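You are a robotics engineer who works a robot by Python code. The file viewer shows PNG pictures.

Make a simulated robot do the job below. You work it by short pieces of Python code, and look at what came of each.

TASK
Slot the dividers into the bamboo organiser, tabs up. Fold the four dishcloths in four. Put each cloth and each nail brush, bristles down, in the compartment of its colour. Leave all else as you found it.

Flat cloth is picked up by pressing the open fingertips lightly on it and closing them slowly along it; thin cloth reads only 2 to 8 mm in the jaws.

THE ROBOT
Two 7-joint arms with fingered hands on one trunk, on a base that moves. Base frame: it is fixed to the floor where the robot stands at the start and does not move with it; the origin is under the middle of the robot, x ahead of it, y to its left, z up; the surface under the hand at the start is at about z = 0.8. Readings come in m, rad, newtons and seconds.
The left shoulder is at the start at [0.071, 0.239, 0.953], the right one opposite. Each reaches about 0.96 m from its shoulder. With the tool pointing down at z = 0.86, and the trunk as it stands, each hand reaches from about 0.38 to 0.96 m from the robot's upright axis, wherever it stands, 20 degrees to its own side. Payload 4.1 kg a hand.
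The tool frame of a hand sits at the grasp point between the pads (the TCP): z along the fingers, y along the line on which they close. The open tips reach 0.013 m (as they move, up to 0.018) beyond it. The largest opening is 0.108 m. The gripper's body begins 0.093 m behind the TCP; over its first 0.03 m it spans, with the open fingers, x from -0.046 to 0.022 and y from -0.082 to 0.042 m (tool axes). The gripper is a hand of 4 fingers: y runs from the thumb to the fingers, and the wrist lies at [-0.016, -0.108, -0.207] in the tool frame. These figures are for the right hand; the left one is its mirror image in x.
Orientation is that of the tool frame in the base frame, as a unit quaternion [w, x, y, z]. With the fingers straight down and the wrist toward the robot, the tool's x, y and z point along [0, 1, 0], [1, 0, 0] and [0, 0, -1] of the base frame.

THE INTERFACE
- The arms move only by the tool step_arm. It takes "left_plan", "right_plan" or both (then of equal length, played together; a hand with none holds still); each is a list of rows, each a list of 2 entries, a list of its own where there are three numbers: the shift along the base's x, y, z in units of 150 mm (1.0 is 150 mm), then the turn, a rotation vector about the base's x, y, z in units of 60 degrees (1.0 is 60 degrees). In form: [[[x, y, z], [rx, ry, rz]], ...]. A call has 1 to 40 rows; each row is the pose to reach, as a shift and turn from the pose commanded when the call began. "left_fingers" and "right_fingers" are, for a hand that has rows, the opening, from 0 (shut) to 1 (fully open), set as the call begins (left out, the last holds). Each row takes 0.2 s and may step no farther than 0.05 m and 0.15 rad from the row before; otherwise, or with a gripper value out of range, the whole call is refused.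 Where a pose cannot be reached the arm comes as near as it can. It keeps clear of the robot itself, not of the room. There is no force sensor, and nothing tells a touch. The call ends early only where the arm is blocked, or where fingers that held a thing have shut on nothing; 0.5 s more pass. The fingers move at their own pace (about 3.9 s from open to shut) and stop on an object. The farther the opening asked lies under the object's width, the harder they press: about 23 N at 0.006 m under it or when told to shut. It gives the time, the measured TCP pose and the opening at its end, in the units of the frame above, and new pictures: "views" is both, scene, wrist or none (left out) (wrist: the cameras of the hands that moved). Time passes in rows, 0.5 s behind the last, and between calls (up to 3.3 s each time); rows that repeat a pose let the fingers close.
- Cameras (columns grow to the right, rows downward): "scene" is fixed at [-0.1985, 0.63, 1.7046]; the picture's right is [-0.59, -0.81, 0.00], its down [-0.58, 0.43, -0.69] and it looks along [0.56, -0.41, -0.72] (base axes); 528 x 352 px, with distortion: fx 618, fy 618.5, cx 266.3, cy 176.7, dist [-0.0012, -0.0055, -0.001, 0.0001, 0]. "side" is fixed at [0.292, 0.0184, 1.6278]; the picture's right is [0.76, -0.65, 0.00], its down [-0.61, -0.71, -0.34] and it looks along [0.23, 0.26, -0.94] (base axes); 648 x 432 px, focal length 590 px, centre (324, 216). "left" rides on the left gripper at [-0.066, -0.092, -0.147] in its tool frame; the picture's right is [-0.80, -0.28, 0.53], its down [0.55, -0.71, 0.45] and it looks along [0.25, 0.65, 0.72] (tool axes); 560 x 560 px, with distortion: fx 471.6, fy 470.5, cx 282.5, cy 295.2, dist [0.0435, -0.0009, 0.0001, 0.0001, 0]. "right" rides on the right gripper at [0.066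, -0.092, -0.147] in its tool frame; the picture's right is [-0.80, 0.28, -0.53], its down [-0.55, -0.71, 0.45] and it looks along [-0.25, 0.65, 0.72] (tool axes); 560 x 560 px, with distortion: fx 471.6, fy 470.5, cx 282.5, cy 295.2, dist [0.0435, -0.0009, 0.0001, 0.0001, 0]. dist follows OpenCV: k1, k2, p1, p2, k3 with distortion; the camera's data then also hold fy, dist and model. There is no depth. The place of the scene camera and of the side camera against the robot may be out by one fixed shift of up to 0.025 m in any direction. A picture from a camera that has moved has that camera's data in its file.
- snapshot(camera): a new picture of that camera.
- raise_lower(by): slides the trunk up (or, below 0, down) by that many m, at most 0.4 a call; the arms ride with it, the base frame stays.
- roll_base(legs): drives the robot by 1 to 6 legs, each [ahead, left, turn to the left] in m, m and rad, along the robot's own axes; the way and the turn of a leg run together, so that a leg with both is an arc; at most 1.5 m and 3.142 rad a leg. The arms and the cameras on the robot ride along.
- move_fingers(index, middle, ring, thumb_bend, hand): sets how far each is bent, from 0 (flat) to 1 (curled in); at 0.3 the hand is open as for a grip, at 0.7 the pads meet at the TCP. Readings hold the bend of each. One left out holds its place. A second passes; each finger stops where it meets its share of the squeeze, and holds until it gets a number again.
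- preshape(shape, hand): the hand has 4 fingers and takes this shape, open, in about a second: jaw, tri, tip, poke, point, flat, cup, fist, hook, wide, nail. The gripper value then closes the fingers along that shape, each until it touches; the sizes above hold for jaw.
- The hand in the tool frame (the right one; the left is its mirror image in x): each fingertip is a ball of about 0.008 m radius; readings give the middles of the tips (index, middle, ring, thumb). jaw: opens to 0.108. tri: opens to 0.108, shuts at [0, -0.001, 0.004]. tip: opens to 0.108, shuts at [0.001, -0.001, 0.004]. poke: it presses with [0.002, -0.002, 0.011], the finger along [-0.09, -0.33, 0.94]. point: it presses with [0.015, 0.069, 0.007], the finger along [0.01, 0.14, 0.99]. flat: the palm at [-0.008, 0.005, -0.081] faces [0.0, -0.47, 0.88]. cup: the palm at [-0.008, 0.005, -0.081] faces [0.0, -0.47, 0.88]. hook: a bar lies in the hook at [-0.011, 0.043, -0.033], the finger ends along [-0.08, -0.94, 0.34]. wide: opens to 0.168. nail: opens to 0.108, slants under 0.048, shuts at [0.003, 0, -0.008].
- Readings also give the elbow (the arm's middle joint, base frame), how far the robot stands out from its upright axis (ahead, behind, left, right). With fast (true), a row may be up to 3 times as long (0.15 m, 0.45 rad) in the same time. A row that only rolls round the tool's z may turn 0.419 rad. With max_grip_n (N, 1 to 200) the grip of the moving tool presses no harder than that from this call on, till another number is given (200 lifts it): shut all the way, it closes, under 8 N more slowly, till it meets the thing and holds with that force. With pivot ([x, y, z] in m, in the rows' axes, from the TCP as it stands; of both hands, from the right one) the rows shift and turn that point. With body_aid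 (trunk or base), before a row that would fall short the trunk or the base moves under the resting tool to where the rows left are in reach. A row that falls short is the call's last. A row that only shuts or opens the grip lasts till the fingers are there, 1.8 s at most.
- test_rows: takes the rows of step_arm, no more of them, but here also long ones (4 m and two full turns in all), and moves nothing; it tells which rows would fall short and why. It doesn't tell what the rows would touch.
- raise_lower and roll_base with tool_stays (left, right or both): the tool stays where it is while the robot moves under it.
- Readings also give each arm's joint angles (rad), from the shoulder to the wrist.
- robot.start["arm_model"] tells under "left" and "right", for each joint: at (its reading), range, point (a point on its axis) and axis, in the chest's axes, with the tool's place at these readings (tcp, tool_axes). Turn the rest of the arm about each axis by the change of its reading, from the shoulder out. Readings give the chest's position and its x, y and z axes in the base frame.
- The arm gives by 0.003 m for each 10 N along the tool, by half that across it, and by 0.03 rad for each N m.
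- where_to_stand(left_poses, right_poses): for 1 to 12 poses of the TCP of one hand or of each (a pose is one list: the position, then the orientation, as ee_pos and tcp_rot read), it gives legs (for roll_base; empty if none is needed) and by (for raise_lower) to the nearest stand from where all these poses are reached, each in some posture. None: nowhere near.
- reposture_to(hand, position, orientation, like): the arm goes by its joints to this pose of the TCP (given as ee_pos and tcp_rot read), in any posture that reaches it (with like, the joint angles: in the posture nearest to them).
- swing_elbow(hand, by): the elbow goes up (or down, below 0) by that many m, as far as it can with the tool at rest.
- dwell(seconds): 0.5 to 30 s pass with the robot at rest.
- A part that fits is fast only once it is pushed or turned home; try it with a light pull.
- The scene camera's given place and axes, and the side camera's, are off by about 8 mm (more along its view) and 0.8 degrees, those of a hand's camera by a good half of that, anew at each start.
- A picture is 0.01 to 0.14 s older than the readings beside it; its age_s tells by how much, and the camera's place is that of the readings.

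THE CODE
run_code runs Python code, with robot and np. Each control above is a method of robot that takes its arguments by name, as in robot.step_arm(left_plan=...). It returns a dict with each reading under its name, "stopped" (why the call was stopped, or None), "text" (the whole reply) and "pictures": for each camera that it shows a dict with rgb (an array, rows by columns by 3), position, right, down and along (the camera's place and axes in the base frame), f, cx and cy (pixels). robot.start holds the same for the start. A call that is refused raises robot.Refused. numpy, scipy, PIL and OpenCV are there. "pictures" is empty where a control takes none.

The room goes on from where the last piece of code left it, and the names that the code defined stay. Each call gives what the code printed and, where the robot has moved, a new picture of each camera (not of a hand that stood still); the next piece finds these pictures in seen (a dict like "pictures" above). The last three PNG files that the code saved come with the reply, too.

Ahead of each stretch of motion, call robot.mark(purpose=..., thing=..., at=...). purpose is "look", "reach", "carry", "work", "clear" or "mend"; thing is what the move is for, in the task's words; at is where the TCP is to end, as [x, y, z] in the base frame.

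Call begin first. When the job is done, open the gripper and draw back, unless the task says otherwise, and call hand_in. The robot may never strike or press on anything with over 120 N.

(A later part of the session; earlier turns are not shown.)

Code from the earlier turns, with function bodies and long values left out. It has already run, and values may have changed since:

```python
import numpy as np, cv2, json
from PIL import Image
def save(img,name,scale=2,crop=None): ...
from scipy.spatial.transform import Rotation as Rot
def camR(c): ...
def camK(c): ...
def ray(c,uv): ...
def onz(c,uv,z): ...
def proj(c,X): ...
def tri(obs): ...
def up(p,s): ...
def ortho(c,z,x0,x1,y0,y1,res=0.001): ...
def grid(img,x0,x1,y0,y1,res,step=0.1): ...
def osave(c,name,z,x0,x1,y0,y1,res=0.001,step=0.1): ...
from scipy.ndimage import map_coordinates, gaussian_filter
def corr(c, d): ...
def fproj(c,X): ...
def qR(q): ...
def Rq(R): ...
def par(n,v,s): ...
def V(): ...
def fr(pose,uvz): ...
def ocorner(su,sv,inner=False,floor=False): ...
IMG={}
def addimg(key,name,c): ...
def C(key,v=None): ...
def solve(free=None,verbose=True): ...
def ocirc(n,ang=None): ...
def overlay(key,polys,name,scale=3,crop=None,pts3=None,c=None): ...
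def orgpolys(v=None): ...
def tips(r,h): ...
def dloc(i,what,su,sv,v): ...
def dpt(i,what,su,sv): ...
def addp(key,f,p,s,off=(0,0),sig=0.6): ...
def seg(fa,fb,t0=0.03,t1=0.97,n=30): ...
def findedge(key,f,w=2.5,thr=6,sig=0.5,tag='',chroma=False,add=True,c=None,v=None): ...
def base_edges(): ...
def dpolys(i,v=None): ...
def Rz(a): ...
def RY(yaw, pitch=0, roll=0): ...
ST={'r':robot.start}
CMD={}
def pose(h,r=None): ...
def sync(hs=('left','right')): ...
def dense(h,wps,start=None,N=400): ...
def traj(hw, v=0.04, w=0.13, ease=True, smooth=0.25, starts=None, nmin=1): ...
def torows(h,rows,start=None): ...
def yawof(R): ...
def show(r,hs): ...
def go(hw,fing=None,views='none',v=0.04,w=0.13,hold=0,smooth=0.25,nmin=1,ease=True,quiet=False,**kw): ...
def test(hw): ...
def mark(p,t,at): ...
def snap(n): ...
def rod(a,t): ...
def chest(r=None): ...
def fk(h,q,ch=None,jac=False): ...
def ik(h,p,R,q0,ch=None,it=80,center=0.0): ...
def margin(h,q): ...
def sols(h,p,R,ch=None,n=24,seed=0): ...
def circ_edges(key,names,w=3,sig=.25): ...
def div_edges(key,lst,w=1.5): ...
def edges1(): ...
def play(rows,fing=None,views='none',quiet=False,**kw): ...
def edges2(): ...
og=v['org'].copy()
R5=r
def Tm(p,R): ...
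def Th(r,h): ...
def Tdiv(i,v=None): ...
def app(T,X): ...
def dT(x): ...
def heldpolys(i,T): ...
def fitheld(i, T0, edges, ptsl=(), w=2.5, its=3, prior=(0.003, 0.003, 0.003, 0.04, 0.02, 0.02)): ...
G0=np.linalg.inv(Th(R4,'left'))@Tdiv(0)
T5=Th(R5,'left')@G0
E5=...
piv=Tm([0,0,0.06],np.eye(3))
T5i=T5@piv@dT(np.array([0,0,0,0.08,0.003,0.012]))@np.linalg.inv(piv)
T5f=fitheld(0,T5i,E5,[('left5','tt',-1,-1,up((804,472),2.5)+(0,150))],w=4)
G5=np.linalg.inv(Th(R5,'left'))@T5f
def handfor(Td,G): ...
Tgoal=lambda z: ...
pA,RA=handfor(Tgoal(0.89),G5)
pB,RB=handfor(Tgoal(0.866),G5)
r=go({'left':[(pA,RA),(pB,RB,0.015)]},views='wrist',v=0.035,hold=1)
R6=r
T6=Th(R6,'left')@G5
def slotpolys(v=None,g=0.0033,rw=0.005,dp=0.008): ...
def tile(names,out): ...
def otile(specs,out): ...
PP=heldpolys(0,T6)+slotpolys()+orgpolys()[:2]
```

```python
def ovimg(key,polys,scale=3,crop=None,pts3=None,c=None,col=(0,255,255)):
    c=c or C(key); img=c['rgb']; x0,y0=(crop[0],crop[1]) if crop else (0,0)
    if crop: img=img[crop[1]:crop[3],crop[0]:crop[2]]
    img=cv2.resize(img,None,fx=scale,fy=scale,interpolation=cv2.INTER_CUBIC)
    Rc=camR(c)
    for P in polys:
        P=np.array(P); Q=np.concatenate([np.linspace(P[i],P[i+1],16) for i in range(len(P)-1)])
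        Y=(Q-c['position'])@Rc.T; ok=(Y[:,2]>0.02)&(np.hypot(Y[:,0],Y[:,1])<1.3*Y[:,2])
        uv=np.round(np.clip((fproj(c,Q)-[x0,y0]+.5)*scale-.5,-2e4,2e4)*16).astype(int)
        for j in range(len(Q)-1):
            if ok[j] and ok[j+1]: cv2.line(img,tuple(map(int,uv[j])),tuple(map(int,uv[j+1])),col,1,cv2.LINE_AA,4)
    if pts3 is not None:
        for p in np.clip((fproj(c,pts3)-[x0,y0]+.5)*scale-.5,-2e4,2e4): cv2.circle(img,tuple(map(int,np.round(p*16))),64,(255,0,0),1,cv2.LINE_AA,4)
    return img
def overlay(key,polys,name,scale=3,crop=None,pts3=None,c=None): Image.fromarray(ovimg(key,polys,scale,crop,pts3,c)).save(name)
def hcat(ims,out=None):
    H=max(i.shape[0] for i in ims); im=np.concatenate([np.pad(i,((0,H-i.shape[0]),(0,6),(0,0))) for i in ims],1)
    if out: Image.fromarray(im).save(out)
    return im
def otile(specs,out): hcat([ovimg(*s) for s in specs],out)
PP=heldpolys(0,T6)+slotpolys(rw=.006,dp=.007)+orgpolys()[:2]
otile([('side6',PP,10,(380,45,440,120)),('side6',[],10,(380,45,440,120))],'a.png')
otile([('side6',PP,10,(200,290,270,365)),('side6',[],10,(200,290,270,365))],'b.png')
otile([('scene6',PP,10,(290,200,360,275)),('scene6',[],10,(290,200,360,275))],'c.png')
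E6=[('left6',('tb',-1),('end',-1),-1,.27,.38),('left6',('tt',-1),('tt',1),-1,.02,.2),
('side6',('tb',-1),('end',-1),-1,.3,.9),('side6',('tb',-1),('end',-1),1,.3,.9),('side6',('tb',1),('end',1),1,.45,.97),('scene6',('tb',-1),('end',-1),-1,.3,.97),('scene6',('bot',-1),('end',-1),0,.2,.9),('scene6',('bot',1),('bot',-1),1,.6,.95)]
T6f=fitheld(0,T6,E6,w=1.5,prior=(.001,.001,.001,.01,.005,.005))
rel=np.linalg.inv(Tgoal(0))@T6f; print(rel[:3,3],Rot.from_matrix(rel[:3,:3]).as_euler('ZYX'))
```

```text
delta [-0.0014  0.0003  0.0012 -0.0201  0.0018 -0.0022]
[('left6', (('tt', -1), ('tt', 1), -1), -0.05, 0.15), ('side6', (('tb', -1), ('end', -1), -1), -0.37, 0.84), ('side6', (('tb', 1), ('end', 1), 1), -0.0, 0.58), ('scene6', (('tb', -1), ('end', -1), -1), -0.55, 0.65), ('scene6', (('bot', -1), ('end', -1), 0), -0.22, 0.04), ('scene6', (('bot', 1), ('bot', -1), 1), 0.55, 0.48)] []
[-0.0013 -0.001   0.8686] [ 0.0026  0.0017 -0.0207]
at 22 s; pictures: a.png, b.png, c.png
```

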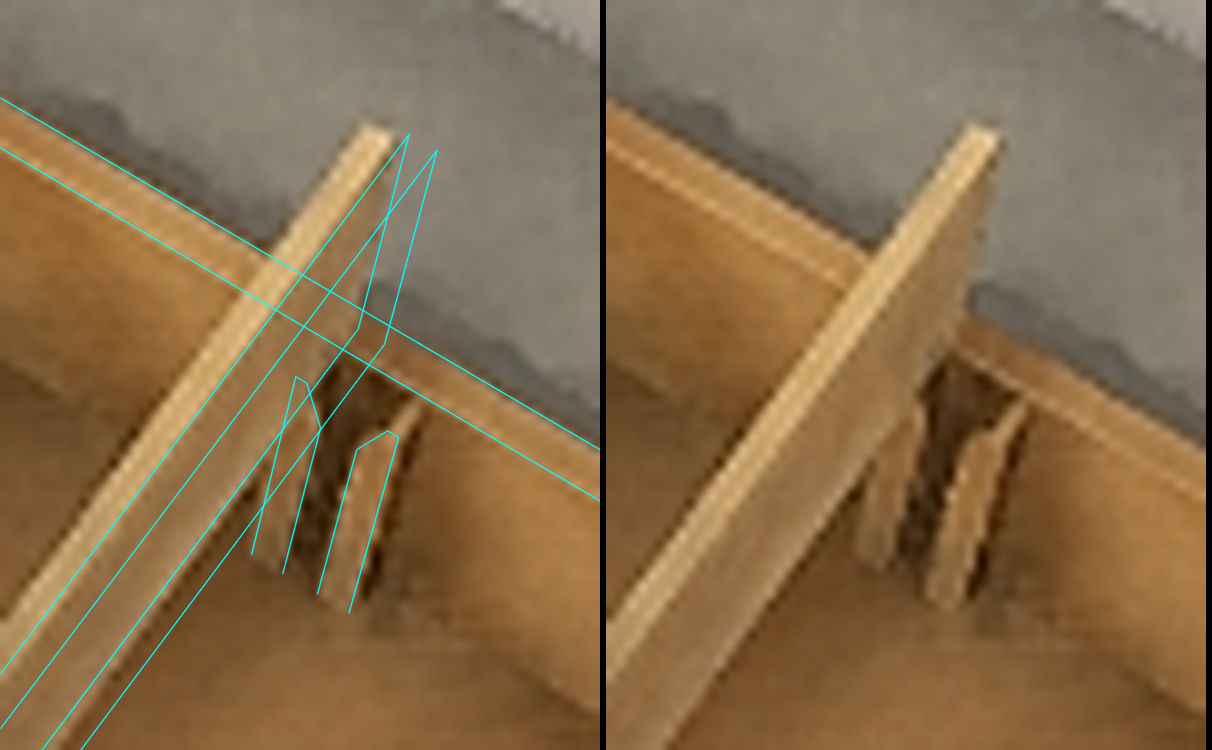

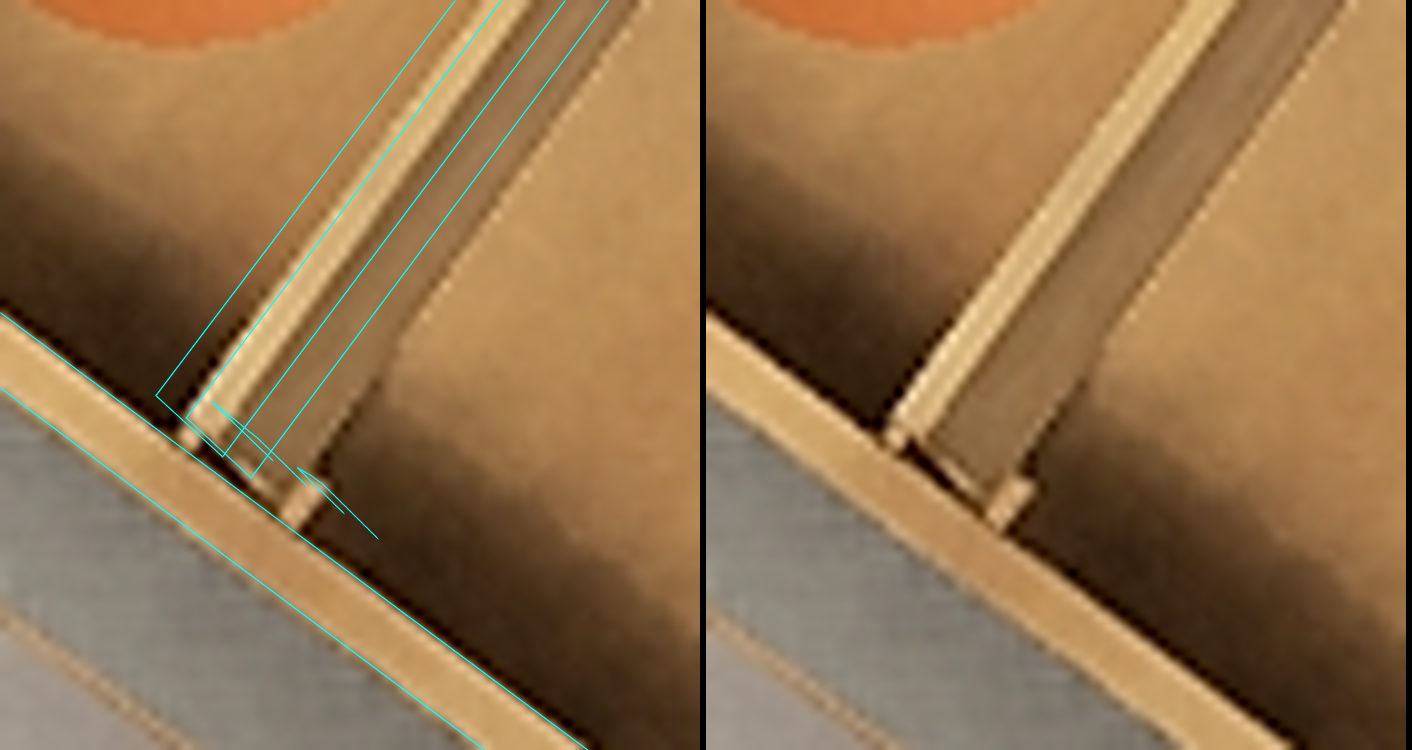

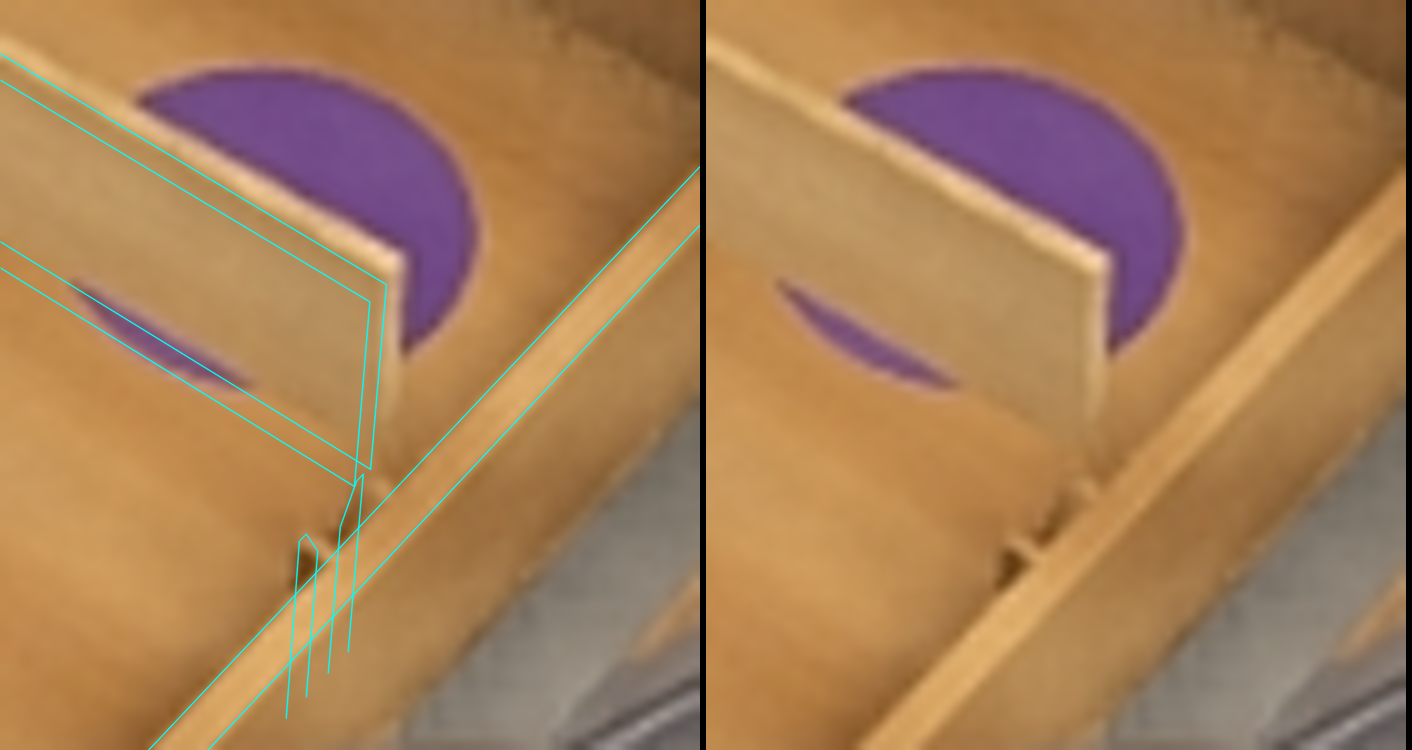

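```python
addimg('side6b','side',snap('side')); addimg('left6b','left',snap('left'))
print(np.abs(IMG['side6b'][1]['rgb'].astype(int)-IMG['side6'][1]['rgb']).max())
T6i=T6@piv@dT(np.array([0,0,0,0,0,0.024]))@np.linalg.inv(piv)
E6=[('left6',('tb',-1),('end',-1),-1,.27,.38),('left6',('tt',-1),('tt',1),-1,.02,.2),('left6',('tb',1),('end',1),-1,.32,.6),
('side6',('tb',-1),('end',-1),1,.3,.9),('side6',('bot',1),('bot',-1),-1,.6,.97),('side6',('tb',1),('end',1),1,.45,.97),('side6',('bot',1),('bot',-1),-1,.05,.25),('scene6',('tb',-1),('end',-1),-1,.3,.97),('scene6',('bot',-1),('end',-1),-1,.5,.9),('scene6',('bot',1),('bot',-1),1,.6,.95)]
P6=[('side6','end',1,0,up((377,131),10)+(380,45)),('side6','end',-1,0,up((208,427),10)+(200,290))]
T6f=fitheld(0,T6i,E6,P6,w=2,prior=(.002,.002,.002,.03,.01,.02))
rel=np.linalg.inv(Tgoal(0))@T6f; print(rel[:3,3],Rot.from_matrix(rel[:3,:3]).as_euler('ZYX'))
PP=heldpolys(0,T6f)+slotpolys(rw=.006,dp=.007)+orgpolys()[:2]
otile([('side6b',PP,10,(380,45,440,120)),('side6b',PP,10,(200,290,270,365))],'a.png')
otile([('scene6',PP,10,(290,200,360,275))],'c.png')
overlay('left6b',heldpolys(0,T6f),'b.png',2.5,(0,150,560,560))
print(R6['left_fingertips'])
```

```text
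11
delta [ 0.      0.0007  0.0004 -0.0156  0.0075 -0.0001]
[('left6', (('tb', -1), ('end', -1), -1), -0.23, 0.29), ('left6', (('tt', -1), ('tt', 1), -1), -0.76, 0.08), ('left6', (('tb', 1), ('end', 1), -1), 0.46, 0.12), ('side6', (('tb', -1), ('end', -1), 1), -0.12, 0.11), ('side6', (('bot', 1), ('bot', -1), -1), 0.07, 0.06), ('side6', (('tb', 1), ('end', 1), 1), 0.17, 0.04), ('side6', (('bot', 1), ('bot', -1), -1), 0.19, 0.04), ('scene6', (('tb', -1), ('end', -1), -1), -0.21, 0.14), ('scene6', (('bot', -1), ('end', -1), -1), 0.02, 0.05), ('scene6', (('bot', 1), ('bot', -1), 1), 0.06, 0.24)] [array([ 0.7, -0.4]), array([-0.7,  0.1])]
[-0.0002 -0.0003  0.8679] [ 0.0286  0.0074 -0.0163]
[[-0.011, 0.0081, 0.0037], [0.0111, 0.0072, 0.0036], [0.0266, -0.004, -0.0706], [-0.0008, -0.0073, 0.003]]
at 22 s; pictures: a.png, c.png, b.png
```

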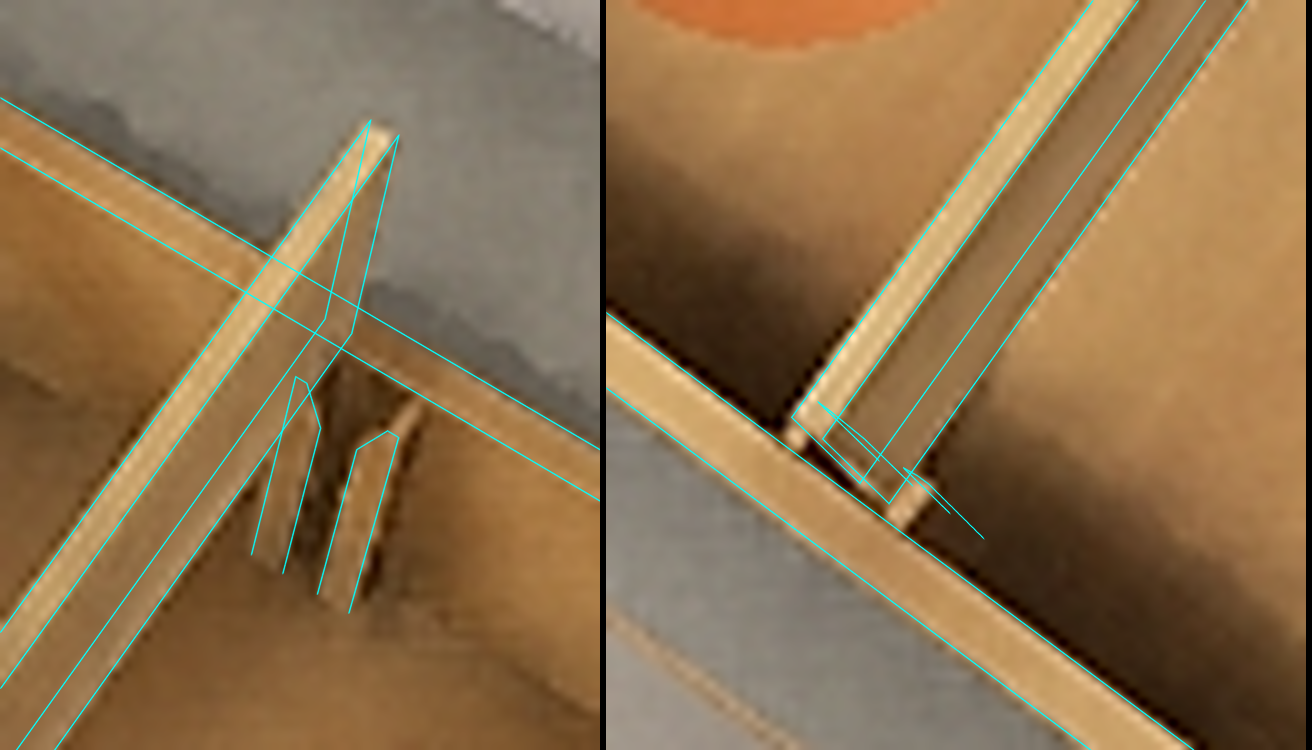

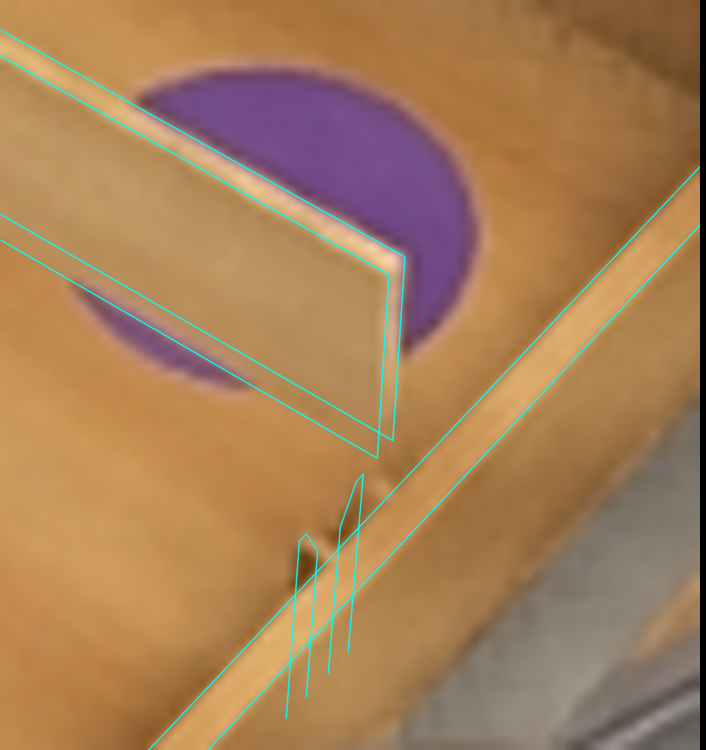

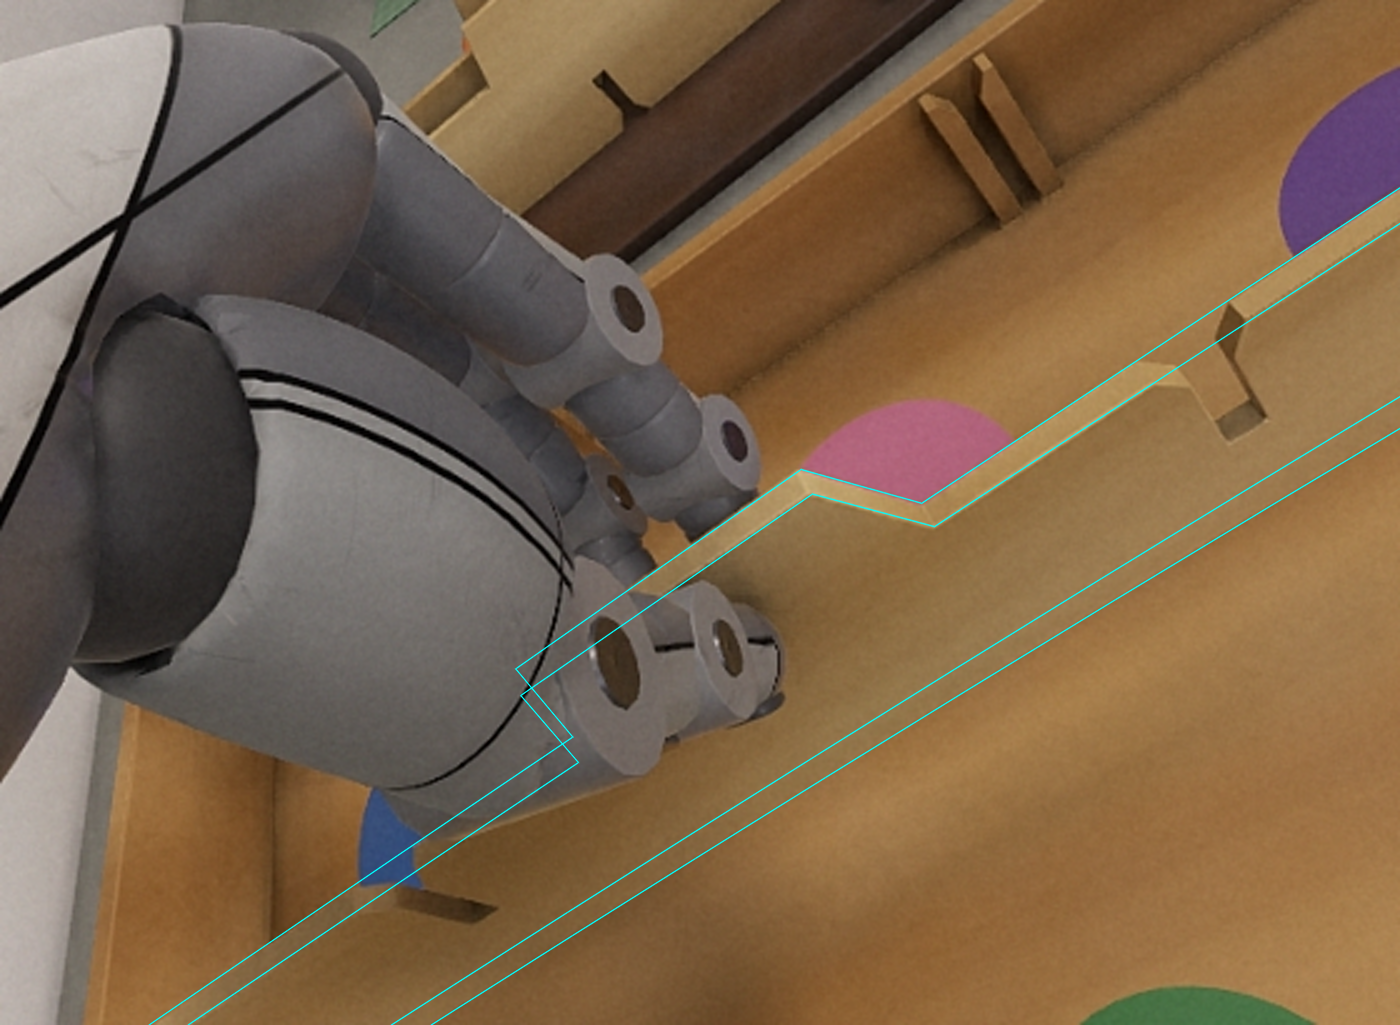

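```python
G6=np.linalg.inv(Tm(*CMD['left']))@T6f   # relative to the commanded pose
pA,RA=handfor(Tgoal(0.864),G6); pB,RB=handfor(Tgoal(0.850),G6)
r=go({'left':[(pA,RA,0.002),(pB,RB,0.005)]},views='wrist',w=0.012,smooth=0.05)
R7=r
for n in ('side','scene'): addimg(n+'7',n,snap(n))
addimg('left7','left',r['pictures']['left'])
T7=Tm(*CMD['left'])@G6
PP=heldpolys(0,T7)+slotpolys(rw=.006,dp=.007)+orgpolys()[:2]
otile([('side7',PP,10,(380,45,440,120)),('side7',PP,10,(200,290,270,365))],'a.png')
otile([('scene7',PP,10,(290,200,360,275)),('scene7',[],10,(290,200,360,275))],'c.png')
```

```text
left pos [0.4993 0.2399 0.9128] err mm [0.1 0.2 1. ] rot err [-0.007 -0.003 -0.   ] w 0.0 bend [0.69, 0.7, 1.0, 0.7] q [1.164, 1.532, -0.668, 2.189, 2.183, -1.138, -0.387] elbow [0.233, 0.585, 1.038]
t 23.7 stopped None
at 24 s; pictures: scene, left, side, a.png, c.png
```

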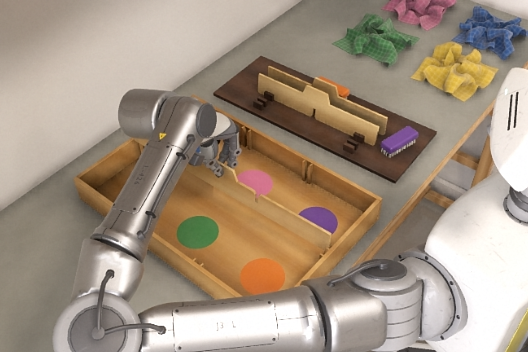

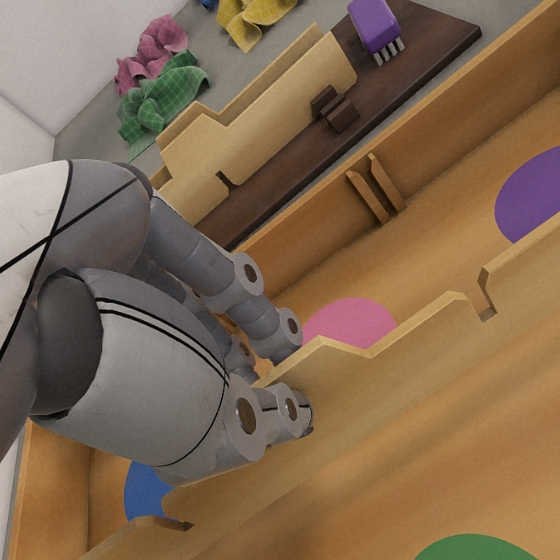

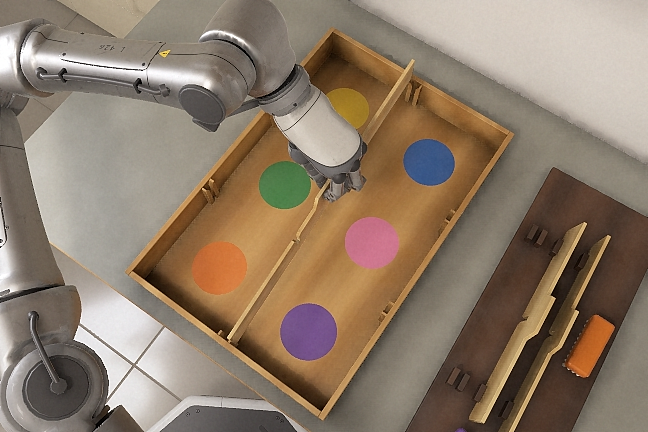

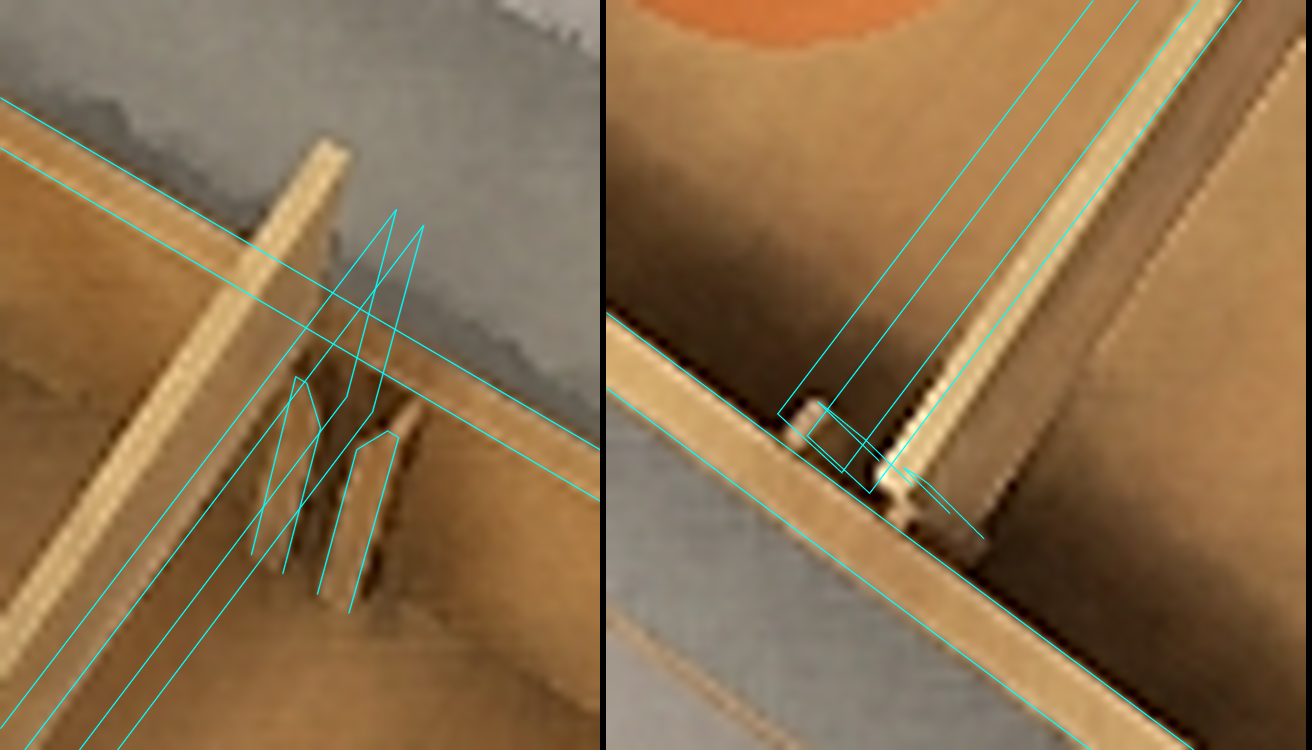

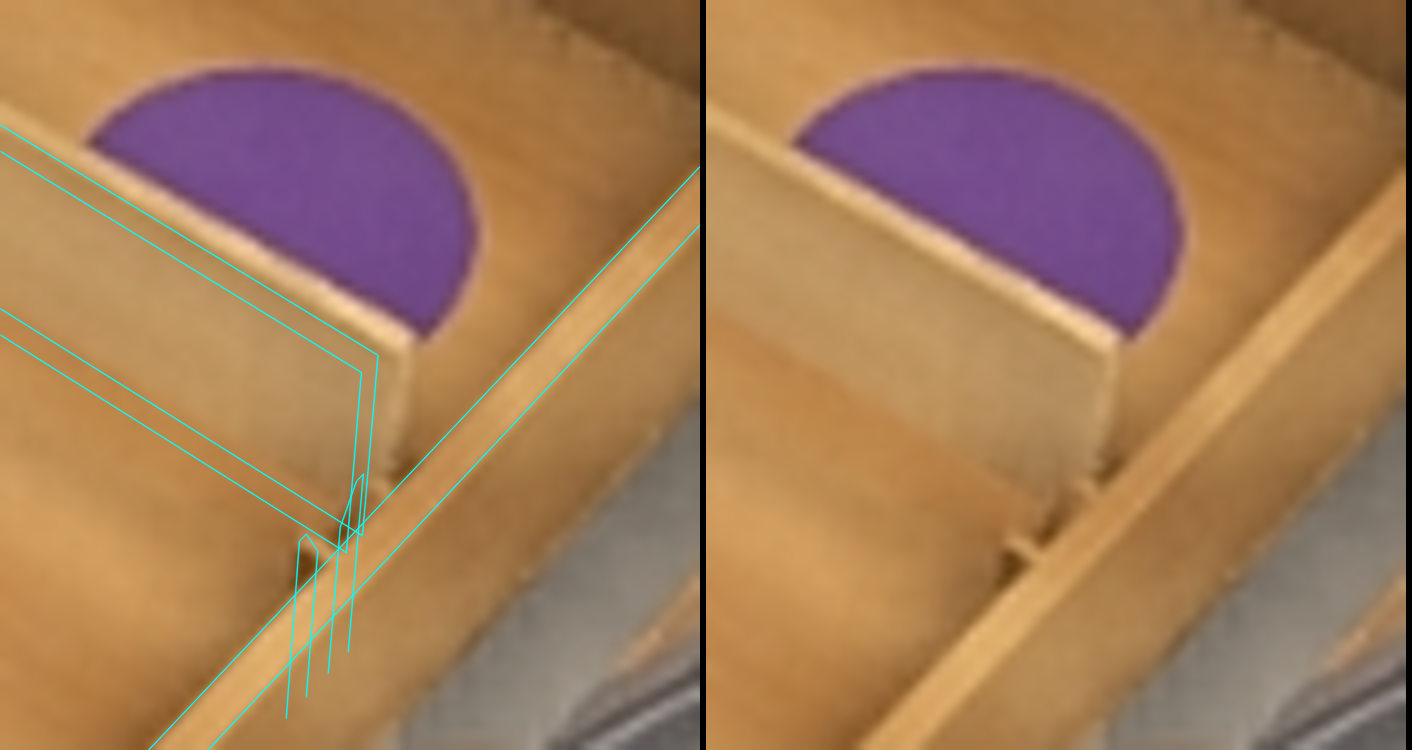

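```python
print(yawof(pose('left',R6)[1]),yawof(pose('left',R7)[1]),R7['left_fingertips'])
T7i=T7@piv@dT(np.array([0,0,0,0,-0.02,0.05]))@np.linalg.inv(piv)
E7=[(e[0].replace('6','7'),)+e[1:] for e in E6]
P7=[('side7','end',1,0,up((334,148),10)+(380,45)),('side7','end',-1,0,up((893-606,483),10)+(200,290)),('scene7','end',-1,0,up((405,347),10)+(290,200))]
T7p=fitheld(0,T7i,[],P7+[('left7','tt',-1,-1,np.array([320,335.5]))],its=1,prior=(.003,.003,.003,.03,.05,.05))
T7f=fitheld(0,T7p,E7,P7,w=2,prior=(.002,.002,.002,.03,.01,.02))
rel=np.linalg.inv(Tgoal(0))@T7f; print(rel[:3,3],Rot.from_matrix(rel[:3,:3]).as_euler('ZYX'))
for Rx,Tx in((R5,T5f),(R6,T6f),(R7,T7f)):
    g=np.linalg.inv(G0)@np.linalg.inv(Th(Rx,'left'))@Tx; print('inhand',g[:3,3],Rot.from_matrix(g[:3,:3]).as_euler('ZYX'))
PP=heldpolys(0,T7f)+slotpolys(rw=.006,dp=.007)+orgpolys()[:2]
otile([('side7',PP,10,(380,45,440,120)),('side7',PP,10,(200,290,270,365))],'a.png')
overlay('left7',heldpolys(0,T7f),'b.png',2.5,(0,150,560,560))
hcat([ovimg(k,[],5,(200,270,340,460)) for k in('left5','left6','left7')],'c.png')
```

```text
-1.3314391502741998 -1.3654864790795984 [[-0.0103, 0.0083, 0.0038], [0.0117, 0.0069, 0.0034], [0.0266, -0.004, -0.0706], [-0.0008, -0.0073, 0.003]]
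delta [ 0.0003  0.0001 -0.0013  0.0214 -0.0107  0.0066]
[] [array([ 0.3, -0.2]), array([-0.3,  0.5]), array([ 0.2, -0.2]), array([0. , 0.1])]
delta [-0.      0.0003  0.0009 -0.0246  0.0014  0.    ]
[('left7', (('tb', -1), ('end', -1), -1), 0.31, 0.26), ('left7', (('tb', 1), ('end', 1), -1), -0.25, 0.04), ('side7', (('tb', -1), ('end', -1), 1), 0.03, 0.09), ('side7', (('bot', 1), ('bot', -1), -1), -0.03, 0.3), ('side7', (('tb', 1), ('end', 1), 1), 0.11, 0.03), ('side7', (('bot', 1), ('bot', -1), -1), 0.08, 0.03), ('scene7', (('tb', -1), ('end', -1), -1), -0.23, 0.1), ('scene7', (('bot', -1), ('end', -1), -1), -0.1, 0.13), ('scene7', (('bot', 1), ('bot', -1), 1), 0.01, 0.11)] [array([ 0.3, -0.4]), array([-0.4,  0.4]), array([ 0.2, -0.7])]
[0.002  0.0002 0.8497] [ 0.0565 -0.0294 -0.0038]
inhand [-0.0013  0.0031  0.0008] [0.0113 0.0105 0.0752]
inhand [-0.0017  0.0028  0.0012] [0.0357 0.0162 0.0598]
inhand [0.0004 0.0033 0.0013] [ 0.0954 -0.016   0.0639]
at 24 s; pictures: a.png, b.png
```

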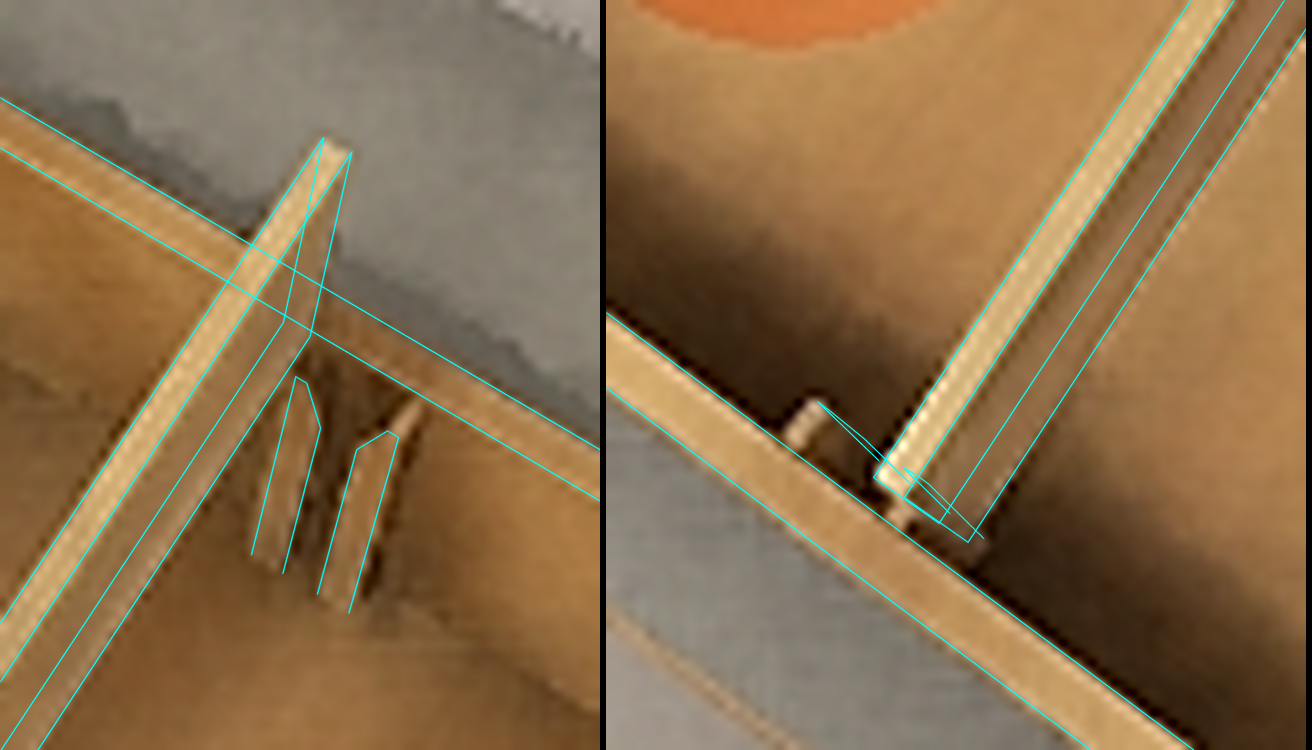

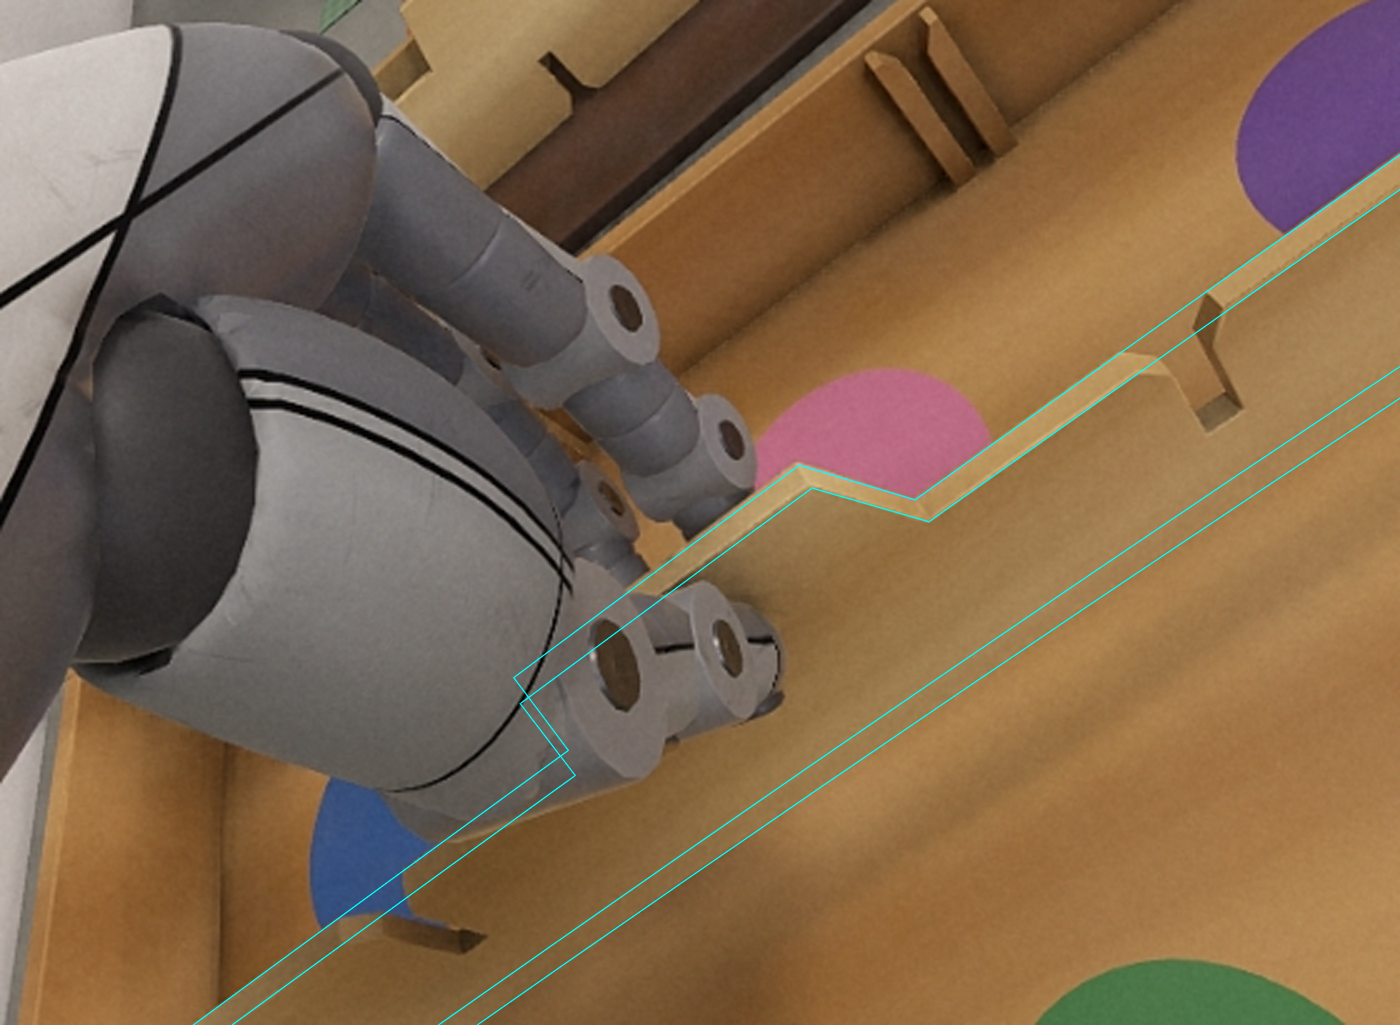

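```python
p,R=CMD['left']
mark('mend','long divider',p+[0,0,0.019])
r=go({'left':[(p+[0,0,0.019],R)]},v=0.007,views='wrist')
R8=r; print(r['left_fingertips'])
def grab(tag,names=('side','scene','left')):
    for n in names: addimg(n+tag,n,snap(n))
grab('8')
T8=Th(R8,'left')@np.linalg.inv(Th(R7,'left'))@T7f
PP=heldpolys(0,T8)+slotpolys(rw=.006,dp=.007)+orgpolys()[:2]
otile([('side8',PP,10,(380,45,440,120)),('side8',PP,10,(200,290,270,365))],'a.png')
otile([('scene8',PP,10,(290,200,360,275)),('left8',heldpolys(0,T8),2,(200,200,560,560))],'b.png')
```

```text
left pos [0.4993 0.2395 0.932 ] err mm [ 0.1 -0.2  1.2] rot err [-0.007 -0.001 -0.003] w 0.0 bend [0.7, 0.7, 1.0, 0.7] q [1.222, 1.534, -0.681, 2.164, 2.217, -1.168, -0.38] elbow [0.235, 0.582, 1.046]
t 25.2 stopped None
[[-0.0104, 0.0074, 0.004], [0.0088, 0.0065, 0.0041], [0.0266, -0.004, -0.0706], [-0.0008, -0.0073, 0.003]]
at 25 s; pictures: scene, left, side, a.png, b.png
```

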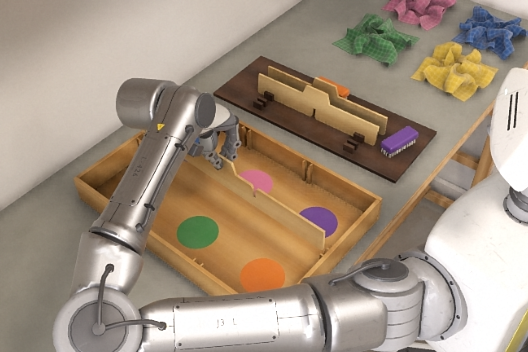

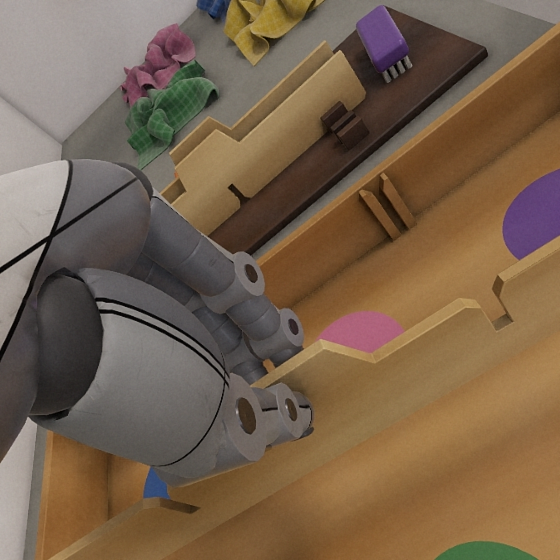

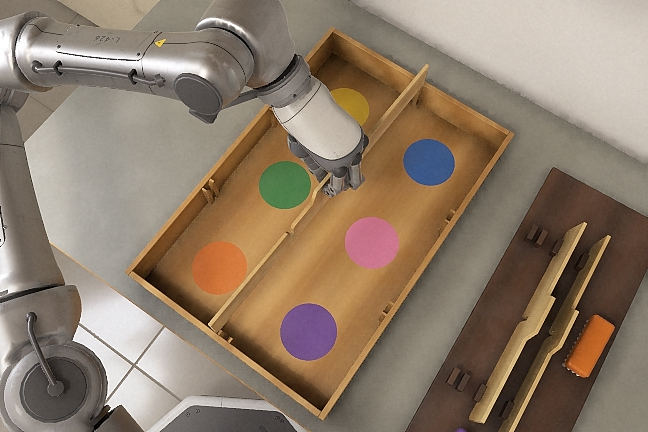

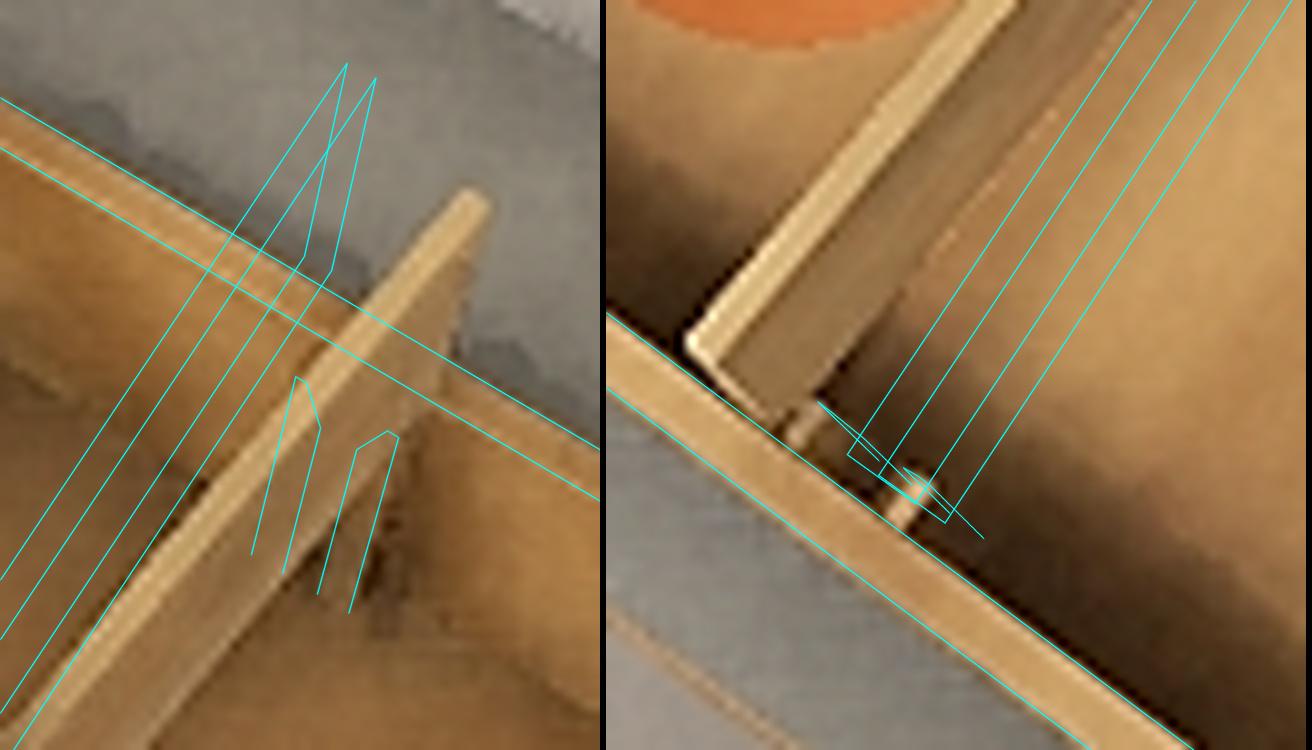

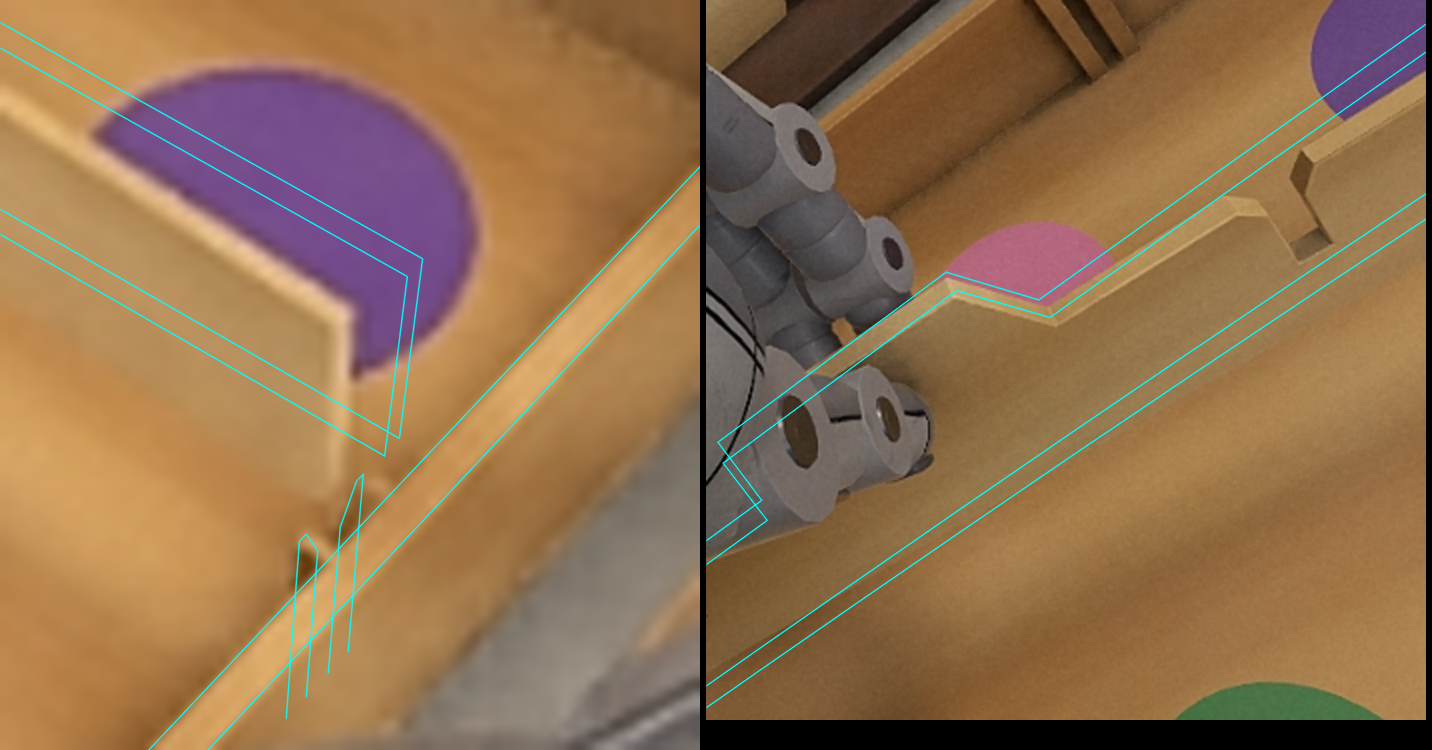

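```python
def bright_line(c,T,i,rng,vs=np.arange(-0.03,0.0301,0.00025)):
    # lateral offset of the bright top face over the u range
    H=V()['dd'][2]; g=c['rgb'].astype(float)@[.2,.5,.3]; us=np.linspace(*rng,12)
    sc=[]
    for dv in vs:
        f=lambda o: map_coordinates(g,fproj(c,app(T,np.c_[us,np.full(12,dv+o),np.full(12,H)]))[:,::-1].T,order=1).mean()
        sc.append((f(-.001)+f(0)+f(.001))/3-max(f(.004),f(-.004)))
    k=int(np.argmax(sc)); return vs[k],sc[k]
def quick(z=0.868):
    c=corr(snap('side'),V()['side']); a=bright_line(c,Tgoal(z),0,(0.19,0.225)); b=bright_line(c,Tgoal(z),0,(-0.225,-0.19))
    return np.round([a[0]*1000,b[0]*1000,a[1],b[1]],1)
print(quick())
for k in range(6):
    r=robot.dwell(seconds=0.5); ST['r']=r; print(r['t'],quick(),r['left_fingertips'])
```

```text
[-9.5  9.5 46.6 59. ]
25.7 [-9.7 10.  45.8 56. ] [[-0.0104, 0.0074, 0.004], [0.0088, 0.0065, 0.0041], [0.0266, -0.004, -0.0706], [-0.0008, -0.0073, 0.003]]
26.2 [-9.7 10.  44.  55.8] [[-0.0104, 0.0074, 0.004], [0.0088, 0.0065, 0.0041], [0.0266, -0.004, -0.0706], [-0.0008, -0.0073, 0.003]]
26.7 [-10.   10.3  46.3  56.2] [[-0.0104, 0.0074, 0.004], [0.0088, 0.0065, 0.0041], [0.0266, -0.004, -0.0706], [-0.0008, -0.0073, 0.003]]
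27.2 [-9.7 10.  46.3 55.7] [[-0.0104, 0.0074, 0.004], [0.0088, 0.0065, 0.0041], [0.0266, -0.004, -0.0706], [-0.0008, -0.0073, 0.003]]
27.8 [-9.7 10.  46.8 56. ] [[-0.0104, 0.0074, 0.004], [0.0088, 0.0065, 0.0041], [0.0266, -0.004, -0.0706], [-0.0008, -0.0073, 0.003]]
28.3 [-9.7 10.  45.9 55. ] [[-0.0104, 0.0074, 0.004], [0.0088, 0.0065, 0.0041], [0.0266, -0.004, -0.0706], [-0.0008, -0.0073, 0.003]]
at 28 s; pictures: scene, side
```

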